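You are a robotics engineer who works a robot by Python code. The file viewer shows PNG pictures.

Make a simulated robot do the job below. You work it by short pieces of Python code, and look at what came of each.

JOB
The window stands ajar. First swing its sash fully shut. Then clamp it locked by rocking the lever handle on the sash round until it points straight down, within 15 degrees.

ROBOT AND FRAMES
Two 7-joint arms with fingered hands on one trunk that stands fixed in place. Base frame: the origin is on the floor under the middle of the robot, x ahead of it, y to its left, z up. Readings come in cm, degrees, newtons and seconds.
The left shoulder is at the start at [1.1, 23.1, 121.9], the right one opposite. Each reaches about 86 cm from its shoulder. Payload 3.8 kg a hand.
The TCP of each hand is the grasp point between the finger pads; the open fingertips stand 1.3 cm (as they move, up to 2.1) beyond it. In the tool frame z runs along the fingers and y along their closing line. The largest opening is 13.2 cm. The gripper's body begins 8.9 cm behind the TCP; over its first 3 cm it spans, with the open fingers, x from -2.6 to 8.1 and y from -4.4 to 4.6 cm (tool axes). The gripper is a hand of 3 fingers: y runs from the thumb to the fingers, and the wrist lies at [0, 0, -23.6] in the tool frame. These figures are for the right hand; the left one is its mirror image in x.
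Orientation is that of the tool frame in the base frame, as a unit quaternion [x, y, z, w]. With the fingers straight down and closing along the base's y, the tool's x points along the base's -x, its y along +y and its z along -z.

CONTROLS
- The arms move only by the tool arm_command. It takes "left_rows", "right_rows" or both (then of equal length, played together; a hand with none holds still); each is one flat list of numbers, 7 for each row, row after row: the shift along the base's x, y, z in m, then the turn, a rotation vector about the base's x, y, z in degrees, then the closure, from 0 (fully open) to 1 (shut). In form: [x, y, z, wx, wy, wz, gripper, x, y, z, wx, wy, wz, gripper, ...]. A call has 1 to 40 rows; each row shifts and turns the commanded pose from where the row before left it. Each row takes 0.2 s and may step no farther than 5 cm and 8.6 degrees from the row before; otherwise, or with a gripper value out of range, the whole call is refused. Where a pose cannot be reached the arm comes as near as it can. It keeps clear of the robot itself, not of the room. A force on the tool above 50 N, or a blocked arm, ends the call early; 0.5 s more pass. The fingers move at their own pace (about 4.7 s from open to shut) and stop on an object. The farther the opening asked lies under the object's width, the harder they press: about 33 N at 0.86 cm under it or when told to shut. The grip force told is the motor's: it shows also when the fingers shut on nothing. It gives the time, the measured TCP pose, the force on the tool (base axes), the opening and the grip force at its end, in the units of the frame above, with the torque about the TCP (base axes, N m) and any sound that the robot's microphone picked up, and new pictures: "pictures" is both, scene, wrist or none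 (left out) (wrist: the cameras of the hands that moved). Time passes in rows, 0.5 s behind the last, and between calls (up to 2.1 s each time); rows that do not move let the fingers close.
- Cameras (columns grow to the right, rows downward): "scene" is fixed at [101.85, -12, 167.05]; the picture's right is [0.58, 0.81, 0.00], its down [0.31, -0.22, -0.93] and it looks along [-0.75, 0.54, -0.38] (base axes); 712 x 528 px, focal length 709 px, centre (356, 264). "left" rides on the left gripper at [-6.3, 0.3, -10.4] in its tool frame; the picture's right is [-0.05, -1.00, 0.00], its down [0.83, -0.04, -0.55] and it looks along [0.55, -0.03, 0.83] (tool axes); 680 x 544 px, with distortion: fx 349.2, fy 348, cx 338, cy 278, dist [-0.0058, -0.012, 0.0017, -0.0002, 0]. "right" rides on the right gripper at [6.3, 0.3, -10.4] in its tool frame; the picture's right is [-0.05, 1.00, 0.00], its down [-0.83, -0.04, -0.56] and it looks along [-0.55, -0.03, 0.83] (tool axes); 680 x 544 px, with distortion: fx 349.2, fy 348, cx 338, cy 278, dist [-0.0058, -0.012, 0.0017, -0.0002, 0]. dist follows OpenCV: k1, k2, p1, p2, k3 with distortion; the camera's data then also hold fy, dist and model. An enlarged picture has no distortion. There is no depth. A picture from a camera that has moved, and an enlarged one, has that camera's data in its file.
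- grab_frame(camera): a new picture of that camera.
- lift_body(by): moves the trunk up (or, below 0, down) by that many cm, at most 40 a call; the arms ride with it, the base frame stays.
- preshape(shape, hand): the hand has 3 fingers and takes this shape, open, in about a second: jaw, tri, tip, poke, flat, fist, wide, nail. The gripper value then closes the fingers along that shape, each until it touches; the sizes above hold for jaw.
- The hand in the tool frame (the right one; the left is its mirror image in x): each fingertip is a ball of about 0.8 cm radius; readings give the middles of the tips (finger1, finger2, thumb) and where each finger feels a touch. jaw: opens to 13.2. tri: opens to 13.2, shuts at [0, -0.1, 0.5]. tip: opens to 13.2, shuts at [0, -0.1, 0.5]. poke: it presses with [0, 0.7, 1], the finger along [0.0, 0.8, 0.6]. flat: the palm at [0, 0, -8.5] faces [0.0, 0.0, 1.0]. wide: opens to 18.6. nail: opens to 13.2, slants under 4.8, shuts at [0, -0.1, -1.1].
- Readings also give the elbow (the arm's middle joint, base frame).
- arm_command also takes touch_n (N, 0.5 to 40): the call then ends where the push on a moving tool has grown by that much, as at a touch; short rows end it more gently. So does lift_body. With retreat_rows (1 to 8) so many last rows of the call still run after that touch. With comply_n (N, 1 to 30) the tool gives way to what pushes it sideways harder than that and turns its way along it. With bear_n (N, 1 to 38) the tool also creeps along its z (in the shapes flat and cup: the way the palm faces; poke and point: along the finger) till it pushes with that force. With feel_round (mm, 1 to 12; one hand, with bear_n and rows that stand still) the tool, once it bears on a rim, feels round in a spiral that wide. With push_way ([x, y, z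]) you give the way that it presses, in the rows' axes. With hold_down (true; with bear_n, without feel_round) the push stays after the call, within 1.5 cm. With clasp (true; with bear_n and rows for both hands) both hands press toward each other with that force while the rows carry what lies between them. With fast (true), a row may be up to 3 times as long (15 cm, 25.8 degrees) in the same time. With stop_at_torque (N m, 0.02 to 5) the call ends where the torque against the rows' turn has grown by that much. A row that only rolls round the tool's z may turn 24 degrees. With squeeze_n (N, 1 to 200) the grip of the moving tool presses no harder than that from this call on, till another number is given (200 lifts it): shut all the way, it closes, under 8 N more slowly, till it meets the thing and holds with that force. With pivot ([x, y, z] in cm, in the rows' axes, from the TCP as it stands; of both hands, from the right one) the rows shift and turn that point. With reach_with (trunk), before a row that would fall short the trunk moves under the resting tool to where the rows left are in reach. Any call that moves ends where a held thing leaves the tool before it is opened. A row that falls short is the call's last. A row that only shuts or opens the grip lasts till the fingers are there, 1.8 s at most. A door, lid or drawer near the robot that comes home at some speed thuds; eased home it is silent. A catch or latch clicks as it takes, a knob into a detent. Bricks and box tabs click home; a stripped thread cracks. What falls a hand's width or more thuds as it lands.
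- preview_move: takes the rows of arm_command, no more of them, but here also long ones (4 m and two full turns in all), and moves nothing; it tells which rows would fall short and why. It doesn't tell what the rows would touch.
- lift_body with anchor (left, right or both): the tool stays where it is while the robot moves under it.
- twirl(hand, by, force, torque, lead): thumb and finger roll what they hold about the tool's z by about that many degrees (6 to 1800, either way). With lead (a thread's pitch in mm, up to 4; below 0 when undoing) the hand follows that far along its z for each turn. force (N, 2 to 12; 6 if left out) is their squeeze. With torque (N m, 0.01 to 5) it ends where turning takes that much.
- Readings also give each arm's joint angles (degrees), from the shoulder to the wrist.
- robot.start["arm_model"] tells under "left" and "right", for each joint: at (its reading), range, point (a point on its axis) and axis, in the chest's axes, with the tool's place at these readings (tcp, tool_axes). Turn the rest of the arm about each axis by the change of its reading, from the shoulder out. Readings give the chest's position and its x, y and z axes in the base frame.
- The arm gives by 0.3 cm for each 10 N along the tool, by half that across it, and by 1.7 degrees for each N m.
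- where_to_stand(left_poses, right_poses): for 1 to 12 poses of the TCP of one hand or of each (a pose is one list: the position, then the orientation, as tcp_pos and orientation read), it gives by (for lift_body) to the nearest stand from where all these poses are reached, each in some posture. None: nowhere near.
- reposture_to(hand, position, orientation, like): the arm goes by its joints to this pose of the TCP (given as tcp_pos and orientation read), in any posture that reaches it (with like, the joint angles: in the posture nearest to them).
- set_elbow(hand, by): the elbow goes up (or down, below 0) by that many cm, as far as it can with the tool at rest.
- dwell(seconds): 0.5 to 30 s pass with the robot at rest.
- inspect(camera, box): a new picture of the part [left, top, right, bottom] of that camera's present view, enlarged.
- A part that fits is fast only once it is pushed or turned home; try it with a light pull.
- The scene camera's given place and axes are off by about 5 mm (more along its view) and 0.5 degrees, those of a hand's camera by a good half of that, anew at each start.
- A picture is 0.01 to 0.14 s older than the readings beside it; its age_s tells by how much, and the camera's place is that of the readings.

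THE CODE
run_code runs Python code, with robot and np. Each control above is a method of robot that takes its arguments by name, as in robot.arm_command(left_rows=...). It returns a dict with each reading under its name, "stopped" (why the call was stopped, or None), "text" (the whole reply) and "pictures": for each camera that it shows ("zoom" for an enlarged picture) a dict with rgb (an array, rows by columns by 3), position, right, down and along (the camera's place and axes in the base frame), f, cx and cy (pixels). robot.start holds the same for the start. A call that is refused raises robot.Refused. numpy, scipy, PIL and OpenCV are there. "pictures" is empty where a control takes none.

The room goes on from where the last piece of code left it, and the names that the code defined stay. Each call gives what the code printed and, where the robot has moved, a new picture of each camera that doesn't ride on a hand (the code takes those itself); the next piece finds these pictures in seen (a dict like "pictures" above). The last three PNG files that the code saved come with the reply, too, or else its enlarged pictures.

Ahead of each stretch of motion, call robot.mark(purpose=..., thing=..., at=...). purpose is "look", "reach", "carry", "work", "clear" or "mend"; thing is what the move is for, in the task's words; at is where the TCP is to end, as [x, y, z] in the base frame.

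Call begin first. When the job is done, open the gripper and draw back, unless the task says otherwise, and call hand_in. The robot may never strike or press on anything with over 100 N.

Request:
begin()

```text
The code runs in /workdir/runs/start0.
t: 0.0
left_tcp_pos: [30.47, 31.72, 141.06]
left_orientation: [-0.001, 1.0, 0.0, 0.001]
left_force: [0.0, 0.0, 0.2]
left_wrist_torque: [-0.02, -0.03, -0.01]
left_gripper_width: 13.19
left_gripper_force: 0.0
left_shape: jaw
left_fingertips: [[-1.25, 7.38, 0.54], [1.21, 7.39, 0.54], [-0.04, -7.48, 0.42]]
left_joint angles: [166.3, 9.0, 115.7, 75.9, 32.7, 115.2, -142.6]
left_elbow: [13.74, 11.95, 149.44]
right_tcp_pos: [30.24, 3.49, 138.54]
right_orientation: [0.0, 1.0, 0.001, 0.001]
right_force: [-0.5, 0.4, -0.3]
right_wrist_torque: [-0.04, -0.04, 0.0]
right_gripper_width: 13.19
right_gripper_force: 0.1
right_shape: jaw
right_fingertips: [[1.21, 7.43, 0.49], [-1.24, 7.44, 0.47], [0.04, -7.46, 0.44]]
right_joint angles: [148.5, 33.3, -77.6, 61.7, 138.3, -115.2, -16.4]
right_elbow: [21.0, -20.95, 147.39]
trunk travel left (down, up): [-48.2, 0.0]
chest position: [-1.81, -0.02, 118.39]
chest axes: [[0.9927, 0.0004, -0.121], [-0.0004, 1.0, 0.0], [0.121, 0.0001, 0.9927]]
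at 0 s; pictures: scene
```

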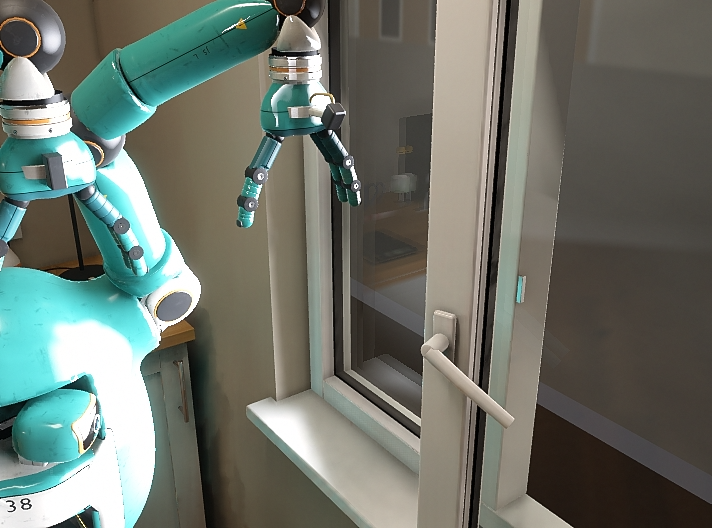

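```python
from PIL import Image
import json
print({k:v for k,v in robot.start.items() if k not in('pictures','text')})
for c in ['left','right']:
    r=robot.grab_frame(camera=c)
    p=r['pictures'][c]
    print({k:v for k,v in p.items() if k!='rgb'})
    Image.fromarray(p['rgb']).save(c+'.png')
    globals()['P0'+c]=p
P0s=robot.start['pictures']['scene']
print({k:v for k,v in P0s.items() if k!='rgb'})
Image.fromarray(P0s['rgb']).resize((1424,1056),Image.LANCZOS).save('scene.png')
```

```text
{'stopped': None, 't': 0.0, 'left_tcp_pos': [30.47, 31.72, 141.06], 'left_orientation': [-0.001, 1.0, 0.0, 0.001], 'left_force': [0.0, 0.0, 0.2], 'left_wrist_torque': [-0.02, -0.03, -0.01], 'left_gripper_width': 13.19, 'left_gripper_force': 0.0, 'left_shape': 'jaw', 'left_fingertips': [[-1.25, 7.38, 0.54], [1.21, 7.39, 0.54], [-0.04, -7.48, 0.42]], 'left_joint angles': [166.3, 9.0, 115.7, 75.9, 32.7, 115.2, -142.6], 'left_elbow': [13.74, 11.95, 149.44], 'right_tcp_pos': [30.24, 3.49, 138.54], 'right_orientation': [0.0, 1.0, 0.001, 0.001], 'right_force': [-0.5, 0.4, -0.3], 'right_wrist_torque': [-0.04, -0.04, 0.0], 'right_gripper_width': 13.19, 'right_gripper_force': 0.1, 'right_shape': 'jaw', 'right_fingertips': [[1.21, 7.43, 0.49], [-1.24, 7.44, 0.47], [0.04, -7.46, 0.44]], 'right_joint angles': [148.5, 33.3, -77.6, 61.7, 138.3, -115.2, -16.4], 'right_elbow': [21.0, -20.95, 147.39], 'trunk travel left (down, up)': [-48.2, 0.0], 'chest position': [-1.81, -0.02, 118.39], 'chest axes': [[0.9927, 0.0004, -0.121], [-0.0004, 1.0, 0.0], [0.121, 0.0001, 0.9927]], 'arm_model': {'left': {'at': [166.33, 9.04, 115.67, 75.92, 32.68, 115.16, -142.57], 'range': [[-66.0, 170.0], [-23.0, 147.0], [-147.0, 147.0], [2.0, 144.0], [-164.0, 164.0], [-115.0, 115.0], [-172.0, 172.0]], 'point': [[2.0, 17.39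, 0.0], [2.48, 23.1, 3.84], [4.75, 19.04, 12.32], [11.36, 12.08, 32.96], [16.41, 17.1, 39.93], [26.42, 31.64, 49.83], [27.09, 31.65, 44.37]], 'axis': [[0.0, -0.9553, -0.2955], [-0.9717, -0.0698, 0.2258], [-0.2339, 0.4196, -0.877], [-0.8613, 0.3291, 0.3872], [-0.4944, -0.7184, -0.4893], [-0.7882, 0.6079, -0.096], [-0.1214, -0.0007, 0.9926]], 'slides': [False, False, False, False, False, False, False], 'tcp': [29.29, 31.66, 26.37], 'tool_axes': [[-0.9926, 0.0002, -0.1214], [0.0001, 1.0, 0.0007], [0.1214, 0.0007, -0.9926]]}, 'right': {'at': [148.52, 33.3, -77.55, 61.66, 138.31, -115.17, -16.36], 'range': [[-66.0, 170.0], [-23.0, 147.0], [-147.0, 147.0], [2.0, 144.0], [-164.0, 164.0], [-115.0, 115.0], [-172.0, 172.0]], 'point': [[2.0, -17.39, 0.0], [3.07, -23.17, 3.61], [7.92, -23.4, 11.97], [19.12, -20.96, 31.64], [22.4, -14.16, 38.16], [26.46, 3.39, 47.37], [27.14, 3.4, 41.91]], 'axis': [[0.0, -0.9553, 0.2955], [0.8528, -0.1543, -0.499], [0.5018, -0.023, 0.8647], [-0.864, -0.0622, 0.4997], [0.2009, 0.8673, 0.4554], [0.9523, -0.282, 0.1169], [0.1225, 0.0024, -0.9925]], 'slides': [False, False, False, False, False, False, False], 'tcp': [29.36, 3.44, 23.91], 'tool_axes': [[-0.9925, 0.0003, -0.1225], [0.0, 1.0, 0.0024], [0.1225, 0.0024, -0.9925]]}}}
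{'position': array([ 36.75,  32.06, 151.45]), 'right': array([ 0.0497, -0.9987, -0.001 ]), 'down': array([-0.8307, -0.0419,  0.5552]), 'along': array([-0.5545, -0.0267, -0.8317]), 'f': 349.2, 'cx': 338.0, 'cy': 278.0, 'fy': 348.0, 'dist': array([-0.0058, -0.012 ,  0.0017, -0.0002,  0.    ]), 'model': 'radial', 'age_s': 0.037}
{'position': array([ 23.97,   3.89, 148.89]), 'right': array([0.0515, 0.9987, 0.0036]), 'down': array([ 0.8295, -0.0448,  0.5567]), 'along': array([ 0.5562, -0.0257, -0.8307]), 'f': 349.2, 'cx': 338.0, 'cy': 278.0, 'fy': 348.0, 'dist': array([-0.0058, -0.012 ,  0.0017, -0.0002,  0.    ]), 'model': 'radial', 'age_s': 0.037}
{'position': array([101.85, -12.  , 167.05]), 'right': array([0.5837, 0.812 , 0.    ]), 'down': array([ 0.3071, -0.2208, -0.9257]), 'along': array([-0.7516,  0.5403, -0.3782]), 'f': 709.0, 'cx': 356.0, 'cy': 264.0, 'age_s': 0.052}
at 0 s; pictures: left.png, right.png, scene.png
```

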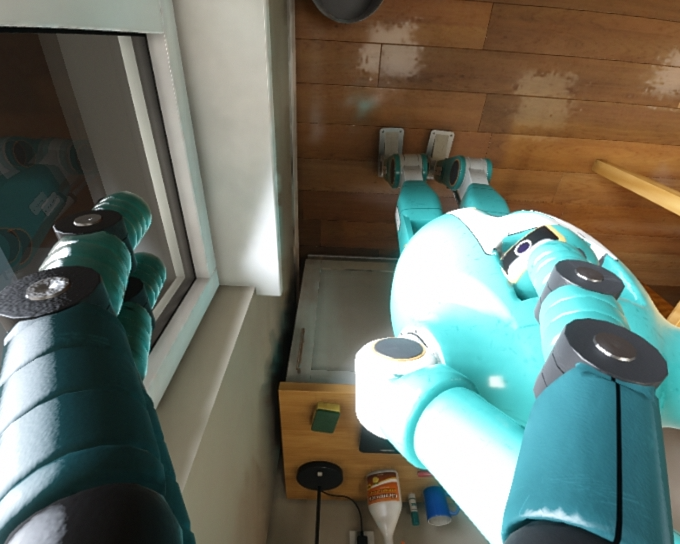

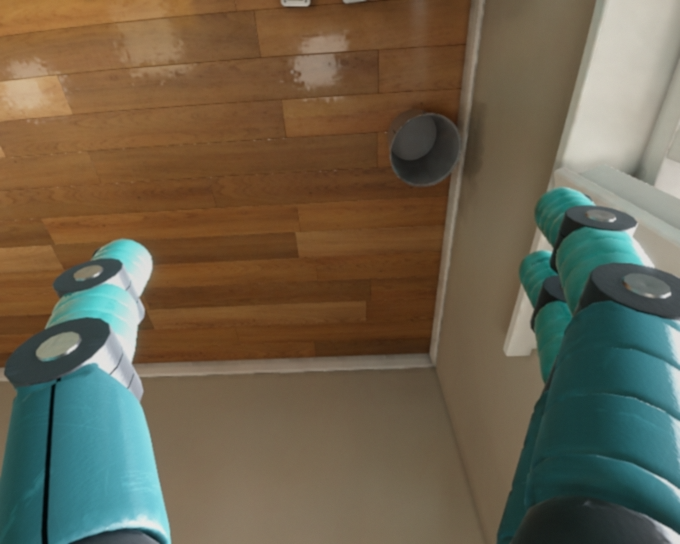

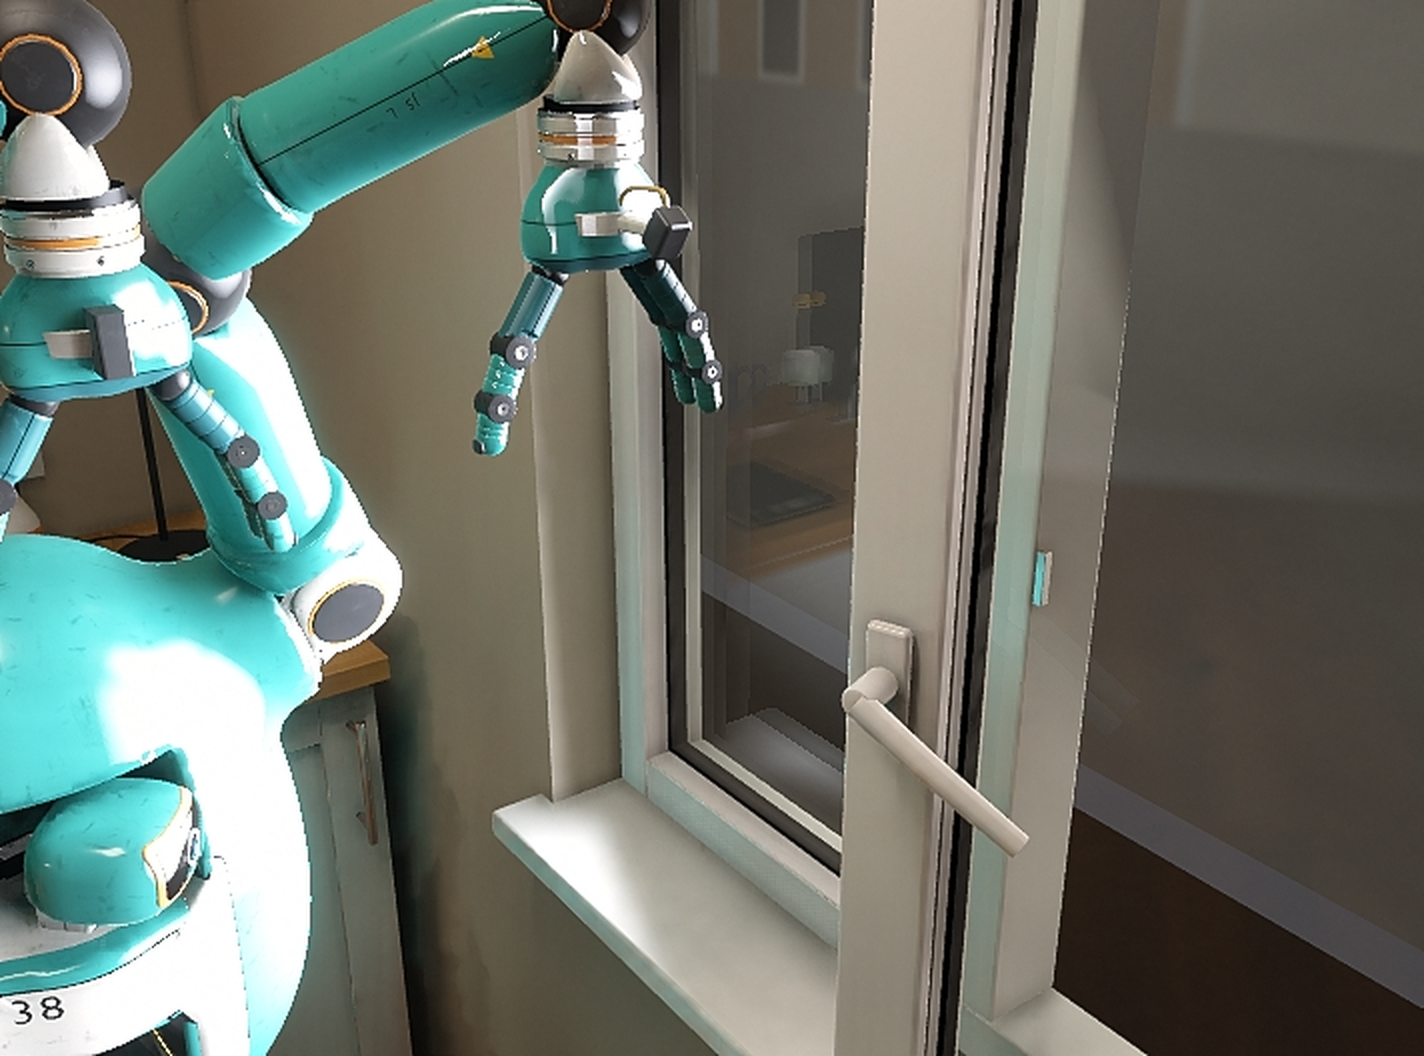

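```python
def zoom(cam,box,name):
    r=robot.inspect(camera=cam,box=box)
    p=r['pictures']['zoom']
    print(name,p['rgb'].shape,{k:v for k,v in p.items() if k!='rgb'})
    Image.fromarray(p['rgb']).save(name+'.png')
    return p
Z1=zoom('scene',[400,290,560,440],'z1')
Z2=zoom('right',[480,100,680,380],'z2')
Z3=zoom('scene',[380,330,712,528],'z3')
```

```text
z1 (528, 712, 3) {'position': array([101.85, -12.  , 167.05]), 'right': array([0.5837, 0.812 , 0.    ]), 'down': array([ 0.3071, -0.2208, -0.9257]), 'along': array([-0.7516,  0.5403, -0.3782]), 'f': 2495.7, 'cx': -80.5, 'cy': -91.5, 'age_s': 0.052}
z2 (545, 680, 3) {'position': array([ 23.97,   3.89, 148.89]), 'right': array([0.0515, 0.9987, 0.0036]), 'down': array([ 0.8295, -0.0448,  0.5567]), 'along': array([ 0.5562, -0.0257, -0.8307]), 'f': 659.6, 'cx': -16.7, 'cy': 349.2, 'age_s': 0.037}
z3 (528, 712, 3) {'position': array([101.85, -12.  , 167.05]), 'right': array([0.5837, 0.812 , 0.    ]), 'down': array([ 0.3071, -0.2208, -0.9257]), 'along': array([-0.7516,  0.5403, -0.3782]), 'f': 1520.5, 'cx': -51.5, 'cy': -38.2, 'age_s': 0.052}
at 0 s; pictures: z1.png, z2.png, z3.png
```

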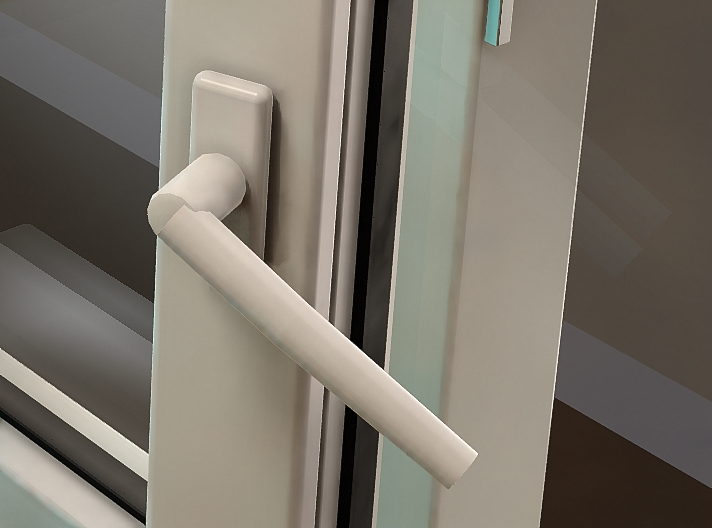

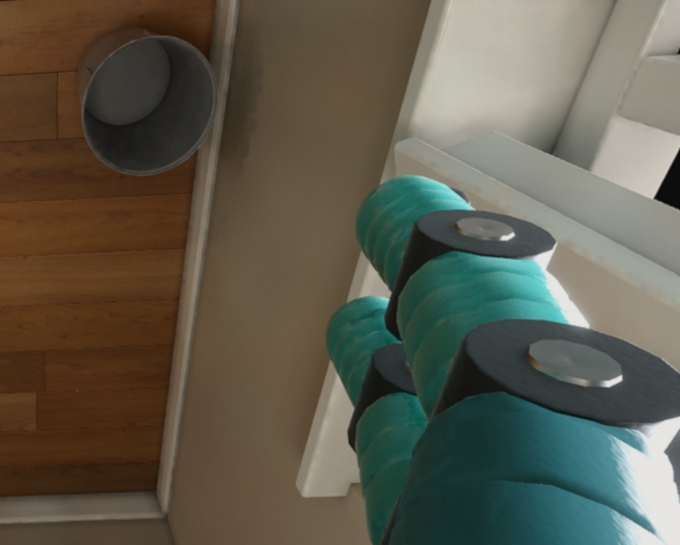

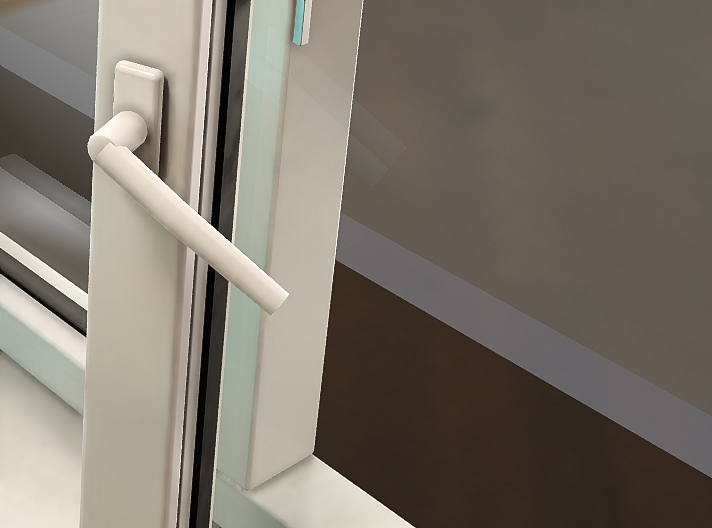

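```python
import cv2
def ray(p,u,v):
    if 'dist' in p and p['dist'] is not None:
        K=np.array([[p['f'],0,p['cx']],[0,p.get('fy',p['f']),p['cy']],[0,0,1]])
        x,y=cv2.undistortPoints(np.array([[[u,v]]],float),K,np.array(p['dist']))[0,0]
    else:
        x=(u-p['cx'])/p['f'];y=(v-p['cy'])/p['f']
    d=np.array(p['right'])*x+np.array(p['down'])*y+np.array(p['along'])
    return np.array(p['position'],float),d/np.linalg.norm(d)
def proj(p,X):
    d=np.array(X,float)-p['position']
    c=np.array([d@p['right'],d@p['down'],d@p['along']])
    if 'dist' in p and p['dist'] is not None:
        K=np.array([[p['f'],0,p['cx']],[0,p.get('fy',p['f']),p['cy']],[0,0,1]])
        return cv2.projectPoints(c[None],np.zeros(3),np.zeros(3),K,np.array(p['dist']))[0][0,0]
    return np.array([p['cx']+p['f']*c[0]/c[2],p['cy']+p['f']*c[1]/c[2]])
def tri(*rs):
    A=np.zeros((3,3));b=np.zeros(3)
    for o,d in rs:
        M=np.eye(3)-np.outer(d,d);A+=M;b+=M@o
    X=np.linalg.solve(A,b)
    return X,[round(float(np.linalg.norm(np.cross(X-o,d))),2) for o,d in rs]
def hit(r,ax,val):
    o,d=r;return o+d*(val-o[ax])/d[ax]
np.set_printoptions(precision=2,suppress=True)
Z4=zoom('scene',[235,360,365,456],'z4')
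Z5=zoom('left',[180,240,300,336],'z5')
Z6=zoom('right',[540,110,680,250],'z6')
```

```text
z4 (528, 712, 3) {'position': array([101.85, -12.  , 167.05]), 'right': array([0.58, 0.81, 0.  ]), 'down': array([ 0.31, -0.22, -0.93]), 'along': array([-0.75,  0.54, -0.38]), 'f': 3883.1, 'cx': 662.7, 'cy': -524.7, 'age_s': 0.052}
z5 (545, 680, 3) {'position': array([ 36.75,  32.06, 151.45]), 'right': array([ 0.05, -1.  , -0.  ]), 'down': array([-0.83, -0.04,  0.56]), 'along': array([-0.55, -0.03, -0.83]), 'f': 1972.2, 'cx': 894.2, 'cy': 216.6, 'age_s': 0.037}
z6 (545, 680, 3) {'position': array([ 23.97,   3.89, 148.89]), 'right': array([0.05, 1.  , 0.  ]), 'down': array([ 0.83, -0.04,  0.56]), 'along': array([ 0.56, -0.03, -0.83]), 'f': 1305.4, 'cx': -697.5, 'cy': 651.5, 'age_s': 0.037}
at 0 s; pictures: z4.png, z5.png, z6.png
```

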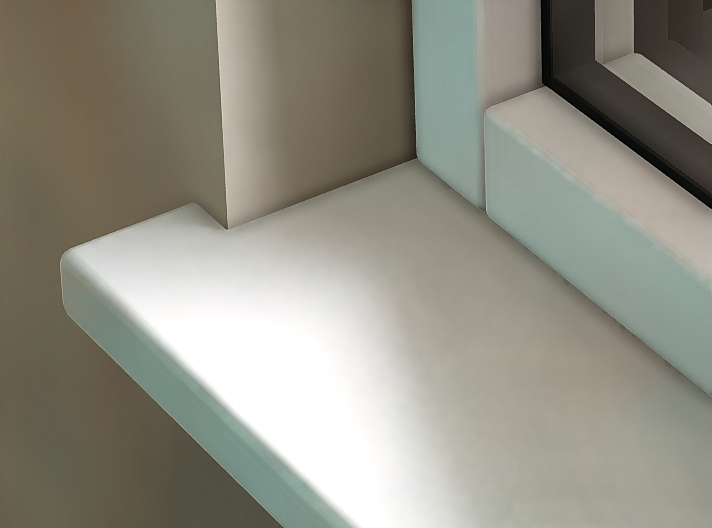

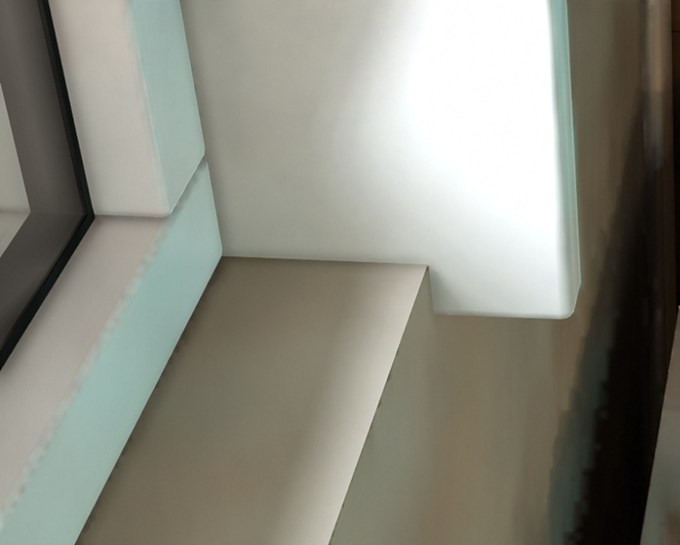

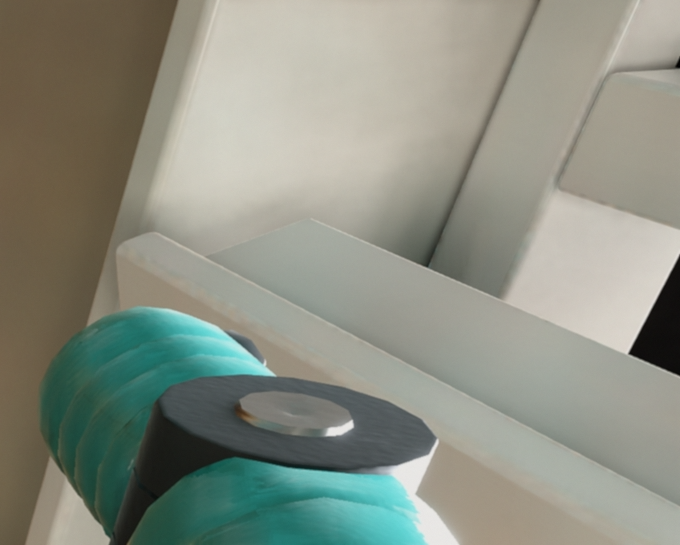

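```python
print('frame/reveal/sill',tri(ray(Z4,416,158),ray(Z5,222,256)))
print('wall/reveal/sill',tri(ray(Z4,227,229),ray(Z5,428,265)))
print('sill end wall',tri(ray(Z4,196,203),ray(Z5,435,314)))
print('sill end front',tri(ray(Z4,64,254),ray(Z5,568,316)))
print('rail top inner',tri(ray(Z4,543,86),ray(Z5,95,215)))
print('rail top front',tri(ray(Z4,486,110),ray(Z5,168,215)))
print('mullion front right bottom',tri(ray(Z3,248,490),ray(Z6,558,187)))
zs=95
for n,r in [('sill edge L1',ray(P0left,268,2)),('sill edge L2',ray(P0left,280,290)),('sill edge R1',ray(P0right,606,2)),('sill edge R2',ray(P0right,508,353))]:
    print(n,[hit(r,2,z) for z in (92,95,98)])
# sash free edge: vertical planes
def az(r):
    o,d=r;return o[:2],d[:2]/np.linalg.norm(d[:2])
def x2(a,b):
    t=np.linalg.solve(np.c_[a[1],-b[1]],b[0]-a[0]);return a[0]+t[0]*a[1]
for q in [(Z1,164,5),(Z1,147,520),(Z3,80,520),(P0s,437,2)]:
    print(az(ray(*q)), x2(az(ray(*q)),az(ray(Z6,120,246))), x2(az(ray(*q)),az(ray(Z6,640,540))))
for q in [(120,246),(155,233),(205,257),(308,218),(680,376),(680,517)]:
    print(q,az(ray(Z6,*q))[1],[hit(ray(Z6,*q),2,z) for z in (98,100,102,104)])
```

```text
frame/reveal/sill (array([-12.56,  58.18,  82.76]), [0.1, 0.1])
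wall/reveal/sill (array([-12.66,  49.52,  82.66]), [0.09, 0.09])
sill end wall (array([-15.35,  49.55,  82.44]), [0.0, 0.0])
sill end front (array([-15.3 ,  43.75,  82.32]), [0.05, 0.05])
rail top inner (array([-7.31, 60.91, 87.72]), [0.15, 0.15])
rail top front (array([-7.17, 58.11, 87.7 ]), [0.11, 0.11])
mullion front right bottom (array([42.09, 58.8 , 88.64]), [0.7, 0.7])
sill edge L1 [array([41.56, 41.81, 92.  ]), array([41.32, 41.32, 95.  ]), array([41.08, 40.82, 98.  ])]
sill edge L2 [array([-6.52, 42.14, 92.  ]), array([-4.34, 41.63, 95.  ]), array([-2.16, 41.12, 98.  ])]
sill edge R1 [array([20.26, 39.42, 92.  ]), array([20.45, 37.54, 95.  ]), array([20.65, 35.67, 98.  ])]
sill edge R2 [array([84.96, 40.15, 92.  ]), array([81.74, 38.24, 95.  ]), array([78.53, 36.33, 98.  ])]
(array([101.85, -12.  ]), array([-0.74,  0.67])) [43.55 40.22] [43.51 40.25]
(array([101.85, -12.  ]), array([-0.74,  0.67])) [43.62 40.35] [43.58 40.38]
(array([101.85, -12.  ]), array([-0.74,  0.67])) [43.64 40.38] [43.6  40.42]
(array([101.85, -12.  ]), array([-0.75,  0.67])) [43.54 40.19] [43.5  40.23]
(120, 246) [0.47 0.88] [array([40.78, 35.08, 98.  ]), array([ 40.12,  33.85, 100.  ]), array([ 39.46,  32.62, 102.  ]), array([ 38.8,  31.4, 104. ])]
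(155, 233) [0.45 0.89] [array([40.34, 36.28, 98.  ]), array([ 39.7 ,  35.01, 100.  ]), array([ 39.05,  33.74, 102.  ]), array([ 38.41,  32.46, 104.  ])]
(205, 257) [0.45 0.89] [array([41.39, 38.53, 98.  ]), array([ 40.71,  37.17, 100.  ]), array([ 40.02,  35.81, 102.  ]), array([ 39.34,  34.45, 104.  ])]
(308, 218) [0.39 0.92] [array([40.07, 42.  , 98.  ]), array([ 39.44,  40.5 , 100.  ]), array([ 38.8,  39. , 102. ]), array([ 38.17,  37.51, 104.  ])]
(680, 376) [0.39 0.92] [array([47.44, 59.8 , 98.  ]), array([ 46.51,  57.61, 100.  ]), array([ 45.59,  55.41, 102.  ]), array([ 44.67,  53.21, 104.  ])]
(680, 517) [0.45 0.89] [array([54.19, 63.33, 98.  ]), array([ 53.  ,  60.99, 100.  ]), array([ 51.81,  58.66, 102.  ]), array([ 50.63,  56.32, 104.  ])]
at 0 s; pictures: none, as the robot has not moved
```

```python
from scipy.spatial.transform import Rotation as Rot
from scipy.optimize import least_squares
def hitp(r,p0,n):
    o,d=r;return o+d*((np.array(p0)-o)@n)/(d@n)
E=np.array([43.55,40.25,0])
for th in (17,19.7,22):
    t=np.radians(th);u=np.array([np.cos(t),np.sin(t),0]);n=np.array([np.sin(t),-np.cos(t),0])
    loc=lambda X:np.array([(X-E)@u,(X-E)@n,X[2]])
    print(th)
    print(' plate top back L,R',loc(hitp(ray(Z1,203,70),E,n)),loc(hitp(ray(Z1,272,90),E,n)))
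    b=hitp(ray(Z1,217,185),E+n*1.0,n);print(' neck base',loc(b),b)
    for d in (4,4.5,5,5.5,6):
        print('  ',d,'neck end',loc(hitp(ray(Z1,170,217),E+n*d,n)),'lever end',loc(hitp(ray(Z1,464,471),E+n*d,n)),'mid',loc(hitp(ray(Z1,290,318),E+n*d,n)))
AM=robot.start['arm_model']['left']
def fk(q,chest=None,full=False):
    cp,ca=chest if chest else (np.array(robot.start['chest position']),np.array(robot.start['chest axes']).T)
    R=np.eye(3);t=np.zeros(3);pts=[]
    for i in range(7):
        a=np.array(AM['axis'][i]);a/=np.linalg.norm(a);p=np.array(AM['point'][i])
        pts.append(cp+ca@(R@p+t))
        Ri=Rot.from_rotvec(a*np.radians(q[i]-AM['at'][i])).as_matrix()
        t=t+R@(p-Ri@p);R=R@Ri
    X=cp+ca@(R@np.array(AM['tcp'])+t);Rt=ca@R@np.array(AM['tool_axes']).T
    return (X,Rt,np.array(pts)) if full else (X,Rt)
q0=np.array(robot.start['left_joint angles'])
print(fk(q0,full=True))
Z7=zoom('scene',[412,300,472,370],'z7')
```

```text
17
 plate top back L,R [  1.62  -0.   129.69] [  4.32  -0.   129.74]
 neck base [  2.97   1.   126.12] [ 46.68  40.16 126.12]
   4 neck end [  2.95   4.   126.21] lever end [ 14.07   4.   120.87] mid [  7.63   4.   124.06]
   4.5 neck end [  3.25   4.5  126.53] lever end [ 14.28   4.5  121.24] mid [  7.89   4.5  124.4 ]
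   5 neck end [  3.55   5.   126.86] lever end [ 14.49   5.   121.61] mid [  8.15   5.   124.74]
   5.5 neck end [  3.85   5.5  127.18] lever end [ 14.7    5.5  121.97] mid [  8.41   5.5  125.08]
   6 neck end [  4.14   6.   127.5 ] lever end [ 14.91   6.   122.34] mid [  8.67   6.   125.43]
19.7
 plate top back L,R [  1.58  -0.   129.65] [  4.21   0.   129.63]
 neck base [  2.84   1.   126.03] [ 46.57  40.27 126.03]
   4 neck end [  2.69   4.   126.12] lever end [ 13.63   4.   120.4 ] mid [  7.26   4.   123.83]
   4.5 neck end [  2.96   4.5  126.44] lever end [ 13.81   4.5  120.76] mid [  7.5    4.5  124.16]
   5 neck end [  3.22   5.   126.75] lever end [ 13.99   5.   121.12] mid [  7.73   5.   124.49]
   5.5 neck end [  3.49   5.5  127.07] lever end [ 14.17   5.5  121.48] mid [  7.96   5.5  124.82]
   6 neck end [  3.76   6.   127.39] lever end [ 14.36   6.   121.84] mid [  8.19   6.   125.16]
22
 plate top back L,R [  1.55  -0.   129.61] [  4.14  -0.   129.54]
 neck base [  2.75   1.   125.97] [ 46.47  40.35 125.97]
   4 neck end [  2.48   4.   126.06] lever end [ 13.28   4.   120.01] mid [  6.98   4.   123.64]
   4.5 neck end [  2.72   4.5  126.37] lever end [ 13.44   4.5  120.37] mid [  7.19   4.5  123.96]
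   5 neck end [  2.96   5.   126.68] lever end [ 13.6    5.   120.72] mid [  7.39   5.   124.29]
   5.5 neck end [  3.2    5.5  126.99] lever end [ 13.76   5.5  121.08] mid [  7.6    5.5  124.62]
   6 neck end [  3.44   6.   127.3 ] lever end [ 13.92   6.   121.43] mid [  7.81   6.   124.95]
(array([ 30.46,  31.61, 141.01]), array([[-1.,  0., -0.],
       [ 0.,  1.,  0.],
       [ 0.,  0., -1.]]), array([[  0.17,  17.37, 118.15],
       [  1.11,  23.08, 121.9 ],
       [  4.39,  19.02, 130.04],
       [ 13.47,  12.05, 149.72],
       [ 19.33,  17.06, 156.03],
       [ 30.47,  31.59, 164.65],
       [ 30.47,  31.6 , 159.15]]))
z7 (528, 712, 3) {'position': array([101.85, -12.  , 167.05]), 'right': array([0.58, 0.81, 0.  ]), 'down': array([ 0.31, -0.22, -0.93]), 'along': array([-0.75,  0.54, -0.38]), 'f': 5347.8, 'cx': -292.7, 'cy': -271.5, 'age_s': 0.052}
at 0 s; pictures: z7.png
```

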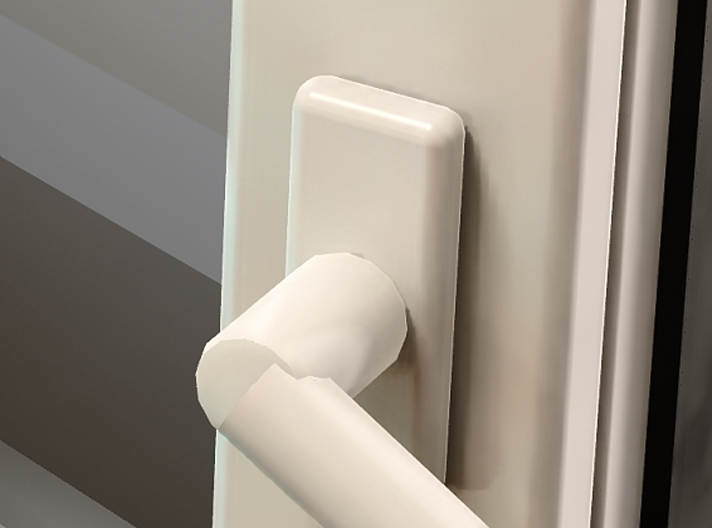

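```python
H=np.array([88.3,56.3,0.]);TH0=19.7
G=dict(H=H,L=44.7,off=0.0,zh=126.2,d=4.2)
def sash(th):
    t=np.radians(th);return np.array([np.cos(t),np.sin(t),0]),np.array([np.sin(t),-np.cos(t),0])
def gpose(th,al,r=7.5,phi=15,back=0,opt='A',deep=0.5):
    u,n=sash(th);a=np.radians(al);ez=np.array([0,0,1.])
    ax=G['H']-G['L']*u+G['off']*n+ez*G['zh']
    l=np.cos(a)*u-np.sin(a)*ez
    p=np.radians(phi)
    z=-n*np.cos(p)+l*np.sin(p)
    y=np.sin(a)*u+np.cos(a)*ez
    if opt=='B':y=-y
    x=np.cross(y,z)
    return ax+G['d']*n+r*l+z*(deep-back),np.c_[x,y,z]
lo,hi=np.array(AM['range']).T
def ik(X,R,qs,w=0.002,elb=None,we=0.02):
    def f(q):
        x,r,pts=fk(q,full=True)
        e=[x-X,np.degrees(Rot.from_matrix(r@R.T).as_rotvec())*0.5,w*(q-qs)]
        if elb is not None:e.append(we*(pts[3]-elb))
        return np.concatenate(e)
    s=least_squares(f,np.clip(qs,lo+.1,hi-.1),bounds=(lo,hi))
    return s.x,np.linalg.norm(s.fun[:6])
def rows_from(poses,start,grip):
    X,R=start;out=[]
    for i,(x,r) in enumerate(poses):
        g=grip[i] if hasattr(grip,'__len__') else grip
        out+=list((x-X)/100)+list(np.degrees(Rot.from_matrix(r@R.T).as_rotvec()))+[float(g)]
        X,R=x,r
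    return [float(v) for v in out]
def interp(a,b,n,ease=True):
    rv=Rot.from_matrix(b[1]@a[1].T).as_rotvec();out=[]
    for i in range(1,n+1):
        s=i/n
        if ease:s=0.5*s+0.5*(3*s*s-2*s**3)
        out.append((a[0]+(b[0]-a[0])*s,Rot.from_rotvec(rv*s).as_matrix()@a[1]))
    return out
S0=(np.array(robot.start['left_tcp_pos']),Rot.from_quat(robot.start['left_orientation']).as_matrix())
for opt in 'AB':
  for phi in (15,):
    pre=gpose(TH0,26,phi=phi,back=8,opt=opt)
    path=interp(S0,pre,30)+[gpose(TH0,26,phi=phi,back=b,opt=opt) for b in (4,0)]+[gpose(t,26,phi=phi,opt=opt) for t in (13,6,0)]+[gpose(0,a,phi=phi,opt=opt) for a in (45,68,90)]
    q=q0.copy();print(opt,phi)
    for i,(x,r) in enumerate(path):
        q,e=ik(x,r,q)
        if i%5==4 or i>=30:print(i,x,q.round(0),round(e,2),fk(q,full=True)[2][3])
    print(robot.preview_move(left_rows=rows_from(path,S0,0.5))['text'])
```

```text
A 15
4 [ 33.4   31.77 138.98] [ 162.    4.  117.   76.   31.  109. -143.] 0.0 [ 15.63   9.7  147.58]
9 [ 37.67  31.84 135.94] [ 155.   -3.  118.   76.   29.  101. -143.] 0.0 [ 18.53   6.48 143.64]
14 [ 42.62  31.93 132.41] [ 146.  -11.  118.   75.   25.   92. -139.] 0.0 [ 21.48   3.67 138.21]
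19 [ 47.58  32.02 128.89] [ 135.  -17.  117.   71.   20.   85. -134.] 0.0 [ 24.14   2.31 132.21]
24 [ 51.85  32.09 125.85] [ 124.  -20.  113.   64.   12.   82. -127.] 0.0 [ 26.38   2.62 126.88]
29 [ 54.78  32.14 123.76] [ 116.  -20.  110.   58.    6.   82. -122.] 0.0 [ 27.98   3.82 123.27]
30 [ 54.35  36.09 123.31] [ 115.  -19.  110.   64.    6.   75. -123.] 0.0 [ 28.33   4.27 123.13]
31 [ 53.93  40.04 122.86] [ 114.  -17.  110.   68.    6.   68. -123.] 0.0 [ 28.97   5.16 123.05]
32 [ 52.26  44.17 122.86] [ 117.  -20.  112.   84.    8.   49. -126.] 0.0 [ 27.69   3.46 123.4 ]
33 [ 51.05  48.65 122.86] [ 119.  -19.  115.   96.    9.   31. -129.] 0.0 [ 27.59   3.51 124.48]
34 [ 50.46  52.58 122.86] [ 121.  -15.  117.  103.    8.   15. -132.] 0.0 [ 28.34   4.9  126.11]
35 [ 48.99  52.58 120.81] [ 125.  -14.  124.  103.    1.   18. -144.] 0.0 [ 28.     5.11 128.12]
36 [ 46.46  52.58 119.13] [ 129.  -11.  130.  104.   -8.   23. -159.] 0.0 [ 27.57   5.49 130.27]
37 [ 43.6   52.58 118.57] [ 133.   -9.  135.  106.  -18.   28. -172.] 0.0 [ 27.08   6.08 132.47]
left hand would fall short: row 10, 14, 15, 16, 17, 18, 19, 20, 21, 22, 23, 24, 25, 26, 27, 28, 29, 30, 31, 32, 33, 34, 35, 36, 37, 38 (row 10: the arm would meet the other arm; short by 0.9 cm and 2.0 degrees; another posture of the arm reaches the last pose; with reach_with the robot looks for a place from which the rows are in reach)
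left fingertips at the last pose, as now bent (base frame): [[51.0, 52.7, 117.2], [51.0, 53.3, 119.5], [36.1, 52.9, 118.4]]
B 15
4 [ 33.4   31.77 138.98] [ 166.    1.  111.   88.   43.  102. -131.] 0.0 [ 13.26   7.99 147.84]
9 [ 37.67  31.84 135.94] [ 161.  -14.  107.  104.   56.   84. -115.] 0.0 [ 14.02   1.51 142.32]
14 [ 42.62  31.93 132.41] [170. -23. 131. 114.  50.  47. -73.] 0.04 [  9.65  -2.66 139.58]
19 [ 47.58  32.02 128.89] [163. -23. 147. 105.   6.  36.   6.] 0.94 [ 13.3   -2.61 137.41]
24 [ 51.85  32.09 125.85] [143. -22. 143.  84. -12.  58.  52.] 0.0 [ 20.9   -0.79 131.92]
29 [ 54.78  32.14 123.76] [125. -14. 134.  57. -13.  82.  68.] 0.0 [ 27.72   4.55 127.66]
30 [ 54.35  36.09 123.31] [125. -13. 133.  63. -13.  75.  69.] 0.0 [ 28.03   5.09 127.97]
31 [ 53.93  40.04 122.86] [124. -11. 132.  68. -14.  69.  70.] 0.0 [ 28.62   6.05 128.17]
32 [ 52.26  44.17 122.86] [128. -14. 133.  84. -16.  50.  71.] 0.0 [ 27.19   4.47 129.23]
33 [ 51.05  48.65 122.86] [129. -14. 130.  96. -18.  32.  72.] 0.0 [ 27.02   4.43 129.65]
34 [ 50.46  52.58 122.86] [127. -12. 126. 102. -20.  16.  73.] 0.0 [ 27.9    5.48 129.3 ]
35 [ 48.99  52.58 120.81] [131.  -9. 133. 103. -27.  20.  60.] 0.0 [ 27.48   6.19 131.73]
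36 [ 46.46  52.58 119.13] [135.  -5. 140. 104. -34.  26.  42.] 0.0 [ 26.92   7.3  134.43]
37 [ 43.6   52.58 118.57] [139.  -2. 145. 105. -40.  33.  25.] 0.0 [ 26.35   8.44 136.64]
left hand would fall short: row 16, 17, 18, 19, 20, 21, 22, 23, 24, 25, 26, 27, 28, 29, 30, 31, 32, 33, 34, 35, 36, 37, 38 (row 16: the arm would meet the other arm; short by 1.1 cm and 7.0 degrees; another posture of the arm reaches the last pose; with reach_with the robot looks for a place from which the rows are in reach)
left fingertips at the last pose, as now bent (base frame): [[36.2, 53.3, 119.5], [36.2, 52.7, 117.2], [51.1, 52.9, 118.4]]
at 0 s; pictures: scene
```

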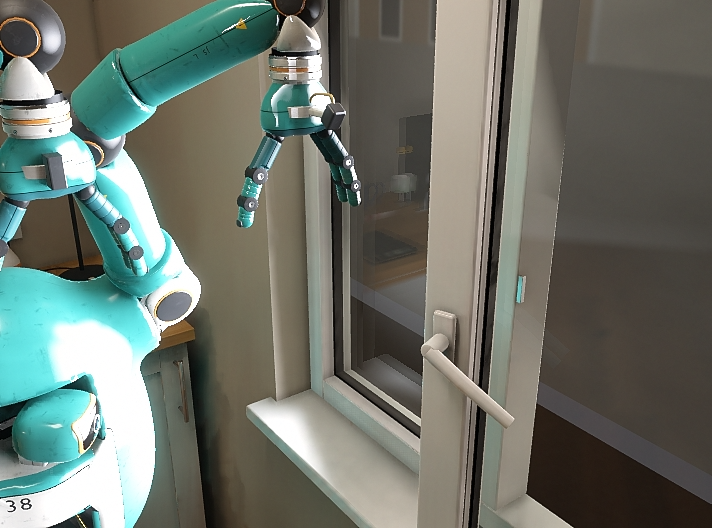

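```python
def bez(a,b,c1,c2,n,warp=lambda s:s):
    rv=Rot.from_matrix(b[1]@a[1].T).as_rotvec();out=[]
    for i in range(1,n+1):
        s=i/n;s=0.6*s+0.4*(3*s*s-2*s**3)
        X=(1-s)**3*a[0]+3*s*(1-s)**2*np.array(c1)+3*s*s*(1-s)*np.array(c2)+s**3*b[0]
        out.append((X,Rot.from_rotvec(rv*warp(s)).as_matrix()@a[1]))
    return out
for phi in (15,25):
 for c1,c2,wp in [((31,32,128),(44,31,118),1),((31,32,122),(44,30,112),1),((36,33,128),(50,30,118),1.6),((32,32,124),(46,30,116),1.5)]:
    pre=gpose(TH0,26,phi=phi,back=8)
    path=bez(S0,pre,c1,c2,24,lambda s:s**wp)+[gpose(TH0,26,phi=phi,back=b) for b in (4,0)]+[gpose(t,26,phi=phi) for t in (13,6,0)]+[gpose(0,a,phi=phi) for a in (45,68,90)]
    r=robot.preview_move(left_rows=rows_from(path,S0,0.5))
    print(phi,c1,c2,wp,r['text'])
print({k:v for k,v in r.items() if k!='text'})
```

```text
15 (31, 32, 128) (44, 31, 118) 1 left hand would fall short: row 7, 9, 10, 11, 12, 13, 14, 15, 16, 17, 18, 19, 20, 21, 22, 23, 24, 25, 26, 27, 28, 29, 30, 31, 32 (row 7: the arm would meet the other arm; short by 0.7 cm and 2.0 degrees; another posture of the arm reaches the last pose; with reach_with the robot looks for a place from which the rows are in reach)
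left fingertips at the last pose, as now bent (base frame): [[51.0, 52.7, 117.2], [51.0, 53.3, 119.5], [36.1, 52.9, 118.4]]
15 (31, 32, 122) (44, 30, 112) 1 left hand would fall short: row 8, 9, 10, 11, 12, 13, 14, 15, 16, 17, 18, 19, 20, 21, 22, 23, 24, 25, 26, 27, 28, 29, 30, 31, 32 (row 8: the arm would meet the other arm; short by 2.0 cm and 4.0 degrees; another posture of the arm reaches the last pose; with reach_with the robot looks for a place from which the rows are in reach)
left fingertips at the last pose, as now bent (base frame): [[51.0, 52.7, 117.2], [51.0, 53.3, 119.5], [36.1, 52.9, 118.4]]
15 (36, 33, 128) (50, 30, 118) 1.6 left hand would fall short: row 9, 12, 13, 14, 15, 16, 17, 18, 19, 20, 21, 22, 23, 24, 25, 26, 27, 28, 29, 30, 31, 32 (row 9: the arm would meet the other arm; short by 0.8 cm and 1.0 degrees; another posture of the arm reaches the last pose; with reach_with the robot looks for a place from which the rows are in reach)
left fingertips at the last pose, as now bent (base frame): [[51.0, 52.7, 117.2], [51.0, 53.3, 119.5], [36.1, 52.9, 118.4]]
15 (32, 32, 124) (46, 30, 116) 1.5 left hand would fall short: row 10, 11, 12, 13, 14, 15, 16, 17, 18, 19, 20, 21, 22, 23, 24, 25, 26, 27, 28, 29, 30, 31, 32 (row 10: the arm would meet the other arm; short by 1.7 cm and 4.0 degrees; another posture of the arm reaches the last pose; with reach_with the robot looks for a place from which the rows are in reach)
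left fingertips at the last pose, as now bent (base frame): [[51.0, 52.7, 117.2], [51.0, 53.3, 119.5], [36.1, 52.9, 118.4]]
25 (31, 32, 128) (44, 31, 118) 1 left hand would fall short: row 8, 9, 10, 11, 12, 13, 14, 15, 16, 17, 18, 19, 20, 21, 22, 23, 24, 25, 26, 27, 28, 29, 30, 31, 32 (row 8: the arm would meet the other arm; short by 0.6 cm and 1.0 degrees; another posture of the arm reaches the last pose; with reach_with the robot looks for a place from which the rows are in reach)
left fingertips at the last pose, as now bent (base frame): [[51.0, 52.4, 117.1], [51.0, 53.4, 119.3], [36.1, 52.9, 118.3]]
25 (31, 32, 122) (44, 30, 112) 1 left hand would fall short: row 9, 10, 11, 12, 13, 14, 15, 16, 17, 18, 19, 20, 21, 22, 23, 24, 25, 26, 27, 28, 29, 30, 31, 32 (row 9: the arm would meet the other arm; short by 2.0 cm and 4.0 degrees; another posture of the arm reaches the last pose; with reach_with the robot looks for a place from which the rows are in reach)
left fingertips at the last pose, as now bent (base frame): [[51.0, 52.4, 117.1], [51.0, 53.4, 119.3], [36.1, 52.9, 118.3]]
25 (36, 33, 128) (50, 30, 118) 1.6 left hand would fall short: row 10, 12, 13, 14, 15, 16, 17, 18, 19, 20, 21, 22, 23, 24, 25, 26, 27, 28, 29, 30, 31, 32 (row 10: the arm would meet the other arm; short by 0.8 cm and 2.0 degrees; another posture of the arm reaches the last pose; with reach_with the robot looks for a place from which the rows are in reach)
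left fingertips at the last pose, as now bent (base frame): [[51.0, 52.4, 117.1], [51.0, 53.4, 119.3], [36.1, 52.9, 118.3]]
25 (32, 32, 124) (46, 30, 116) 1.5 left hand would fall short: row 10, 12, 13, 14, 15, 16, 17, 18, 19, 20, 21, 22, 23, 24, 25, 26, 27, 28, 29, 30, 31, 32 (row 10: the arm would meet the other arm; short by 0.8 cm and 2.0 degrees; another posture of the arm reaches the last pose; with reach_with the robot looks for a place from which the rows are in reach)
left fingertips at the last pose, as now bent (base frame): [[51.0, 52.4, 117.1], [51.0, 53.4, 119.3], [36.1, 52.9, 118.3]]
{'stopped': None, 'left hand would fall short': 'row 10, 12, 13, 14, 15, 16, 17, 18, 19, 20, 21, 22, 23, 24, 25, 26, 27, 28, 29, 30, 31, 32 (row 10: the arm would meet the other arm; short by 0.8 cm and 2.0 degrees; another posture of the arm reaches the last pose; with reach_with the robot looks for a place from which the rows are in reach)', 'left fingertips at the last pose, as now bent (base frame)': [[51.0, 52.4, 117.1], [51.0, 53.4, 119.3], [36.1, 52.9, 118.3]], 'pictures': {}}
at 0 s; pictures: scene
```

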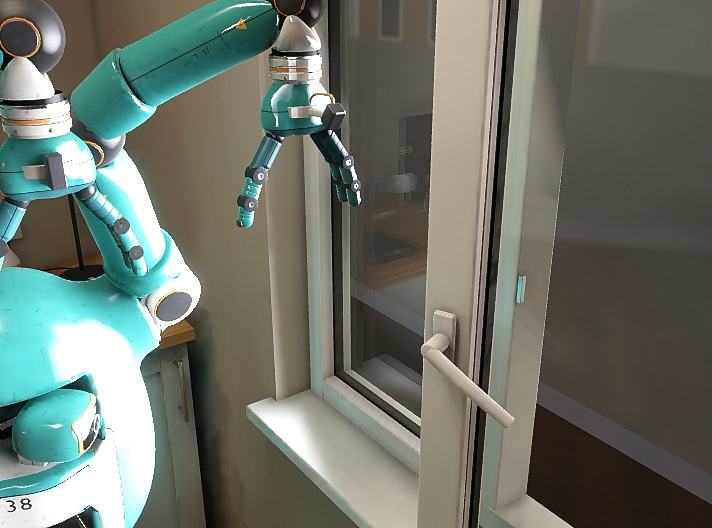

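```python
SR=(np.array(robot.start['right_tcp_pos']),Rot.from_quat(robot.start['right_orientation']).as_matrix())
for opt,phi in (('A',15),('A',8),('B',15)):
 for dv in [(0,-15,0),(3,-22,0),(5,-28,-3)]:
    pre=gpose(TH0,26,phi=phi,back=8,opt=opt)
    path=interp(S0,pre,24 if opt=='A' else 28)+[gpose(TH0,26,phi=phi,back=b,opt=opt) for b in (4,0)]+[gpose(t,26,phi=phi,opt=opt) for t in (13,6,0)]+[gpose(0,a,phi=phi,opt=opt) for a in (45,68,90,96)]+[gpose(0,90,phi=phi,back=12,opt=opt)]
    rp=interp(SR,(SR[0]+dv,SR[1]),14);rp+=[rp[-1]]*(len(path)-14)
    r=robot.preview_move(left_rows=rows_from(path,S0,0.5),right_rows=rows_from(rp,SR,0))
    print(opt,phi,dv,len(path),r['text'].split('left fingertips')[0], r.get('right hand would fall short'))
```

```text
A 15 (0, -15, 0) 34 every row is in reach
 None
A 15 (3, -22, 0) 34 every row is in reach
 None
A 15 (5, -28, -3) 34 every row is in reach
 None
A 8 (0, -15, 0) 34 every row is in reach
 None
A 8 (3, -22, 0) 34 every row is in reach
 None
A 8 (5, -28, -3) 34 every row is in reach
 None
B 15 (0, -15, 0) 38 left hand would fall short: row 15, 16, 18, 19, 20, 21, 22 (row 15: joint 1, 2 at its end (1 is at the shoulder); short by 0.5 cm and 3.0 degrees; another posture of the arm reaches the last pose; with reach_with the robot looks for a place from which the rows are in reach)
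 None
B 15 (3, -22, 0) 38 left hand would fall short: row 15, 16, 18, 19, 20, 21, 22 (row 15: joint 1, 2 at its end (1 is at the shoulder); short by 0.5 cm and 3.0 degrees; another posture of the arm reaches the last pose; with reach_with the robot looks for a place from which the rows are in reach)
 None
B 15 (5, -28, -3) 38 left hand would fall short: row 15, 16, 18, 19, 20, 21, 22 (row 15: joint 1, 2 at its end (1 is at the shoulder); short by 0.5 cm and 3.0 degrees; another posture of the arm reaches the last pose; with reach_with the robot looks for a place from which the rows are in reach)
 None
at 0 s; pictures: scene
```

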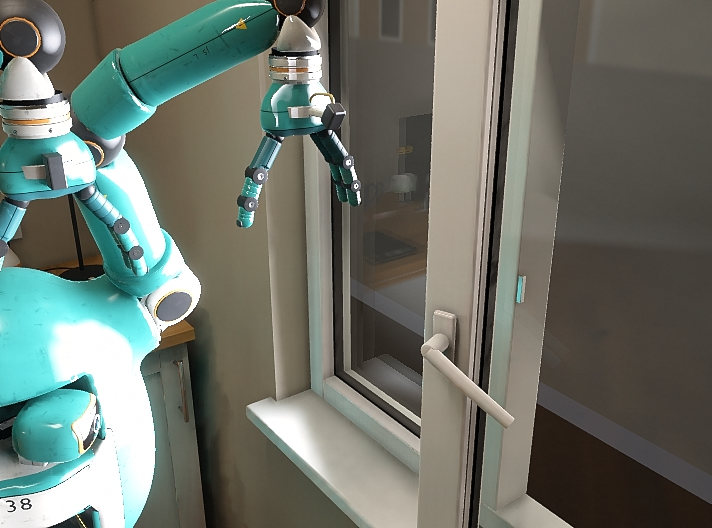

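```python
PHI=10
pre=gpose(TH0,26,phi=PHI,back=8)
path=bez(S0,pre,(38,29,135),(52,27,126),22)
grip=[0.55*min(1,(i+1)/14) for i in range(22)]
# clearance of the fingers from the sash edge and the lever
u,n=sash(TH0);lv=[gpose(TH0,26,r=r,deep=0)[0] for r in np.linspace(0,13,14)]
md=99
for (X,R),g in zip(path,[0,0]+grip):
    w=0.8+6.6*(1-g)
    for pt in [(1.2,w,.5),(-1.2,w,.5),(0,-w,.5),(1.2,w+1,-4),(-1.2,w+1,-4),(0,-w-1,-4),(-8,0,-9)]:
        P=X+R@np.array(pt);md=min(md,min(np.linalg.norm(P-l) for l in lv),np.hypot(max(0,-(P-E)@u),(P-E)@n))
print('min clearance',md)
rp=interp(SR,(SR[0]+(1,-17,0),SR[1]),14);rp+=[rp[-1]]*(len(path)-14)
L=rows_from(path,S0,grip);Rr=rows_from(rp,SR,0)
pv=robot.preview_move(left_rows=L,right_rows=Rr)['text'];print(pv)
if 'every row' in pv and md>4:
    robot.mark(purpose='reach',thing='lever handle on the sash (the right hand gives room to the left elbow)',at=[float(v) for v in pre[0]])
    r=robot.arm_command(left_rows=L,right_rows=Rr,pictures='wrist');print(r['text'])
    CMD=pre;R1=r
    for c in r['pictures']:Image.fromarray(r['pictures'][c]['rgb']).save(c+'.png')
```

```text
min clearance 5.8401024594096596
every row is in reach
left fingertips at the last pose, as now bent (base frame): [[59.4, 33.9, 129.5], [57.3, 33.6, 130.5], [52.2, 31.4, 116.6]]
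right fingertips at the last pose, as now bent (base frame): [[30.1, -6.1, 138.0], [32.5, -6.1, 138.1], [31.3, -21.0, 138.1]]
t: 4.8
left_tcp_pos: [55.19, 32.09, 123.37]
left_orientation: [0.094, 0.726, 0.646, -0.215]
left_force: [0.6, 0.3, 0.2]
left_wrist_torque: [0.0, 0.02, 0.05]
left_gripper_width: 5.95
left_gripper_force: 0.0
left_shape: jaw
left_fingertips: [[-1.17, 3.8, 0.55], [1.23, 3.8, 0.5], [-0.02, -3.86, 0.38]]
left_joint angles: [111.5, -14.5, 107.4, 46.4, 5.2, 91.2, -120.9]
left_elbow: [30.09, 6.73, 122.45]
right_tcp_pos: [31.24, -13.65, 138.63]
right_orientation: [0.0, 1.0, 0.001, 0.001]
right_force: [0.4, 0.6, -0.5]
right_wrist_torque: [-0.01, -0.01, 0.0]
right_gripper_width: 13.19
right_gripper_force: 0.1
right_shape: jaw
right_fingertips: [[1.21, 7.43, 0.49], [-1.24, 7.44, 0.47], [0.04, -7.46, 0.44]]
right_joint angles: [150.7, 60.1, -89.4, 80.7, 141.2, -115.5, -28.6]
right_elbow: [17.44, -35.52, 147.12]
left joints allow a turn about the tool's z of: [60.0, -310.0]
right joints allow a turn about the tool's z of: [210.0, -140.0]
trunk travel left (down, up): [-48.2, 0.0]
chest position: [-1.84, -0.01, 118.42]
chest axes: [[0.9929, 0.0, -0.1186], [0.0, 1.0, -0.0001], [0.1186, 0.0001, 0.9929]]
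at 5 s; pictures: scene, right.png, left.png
```

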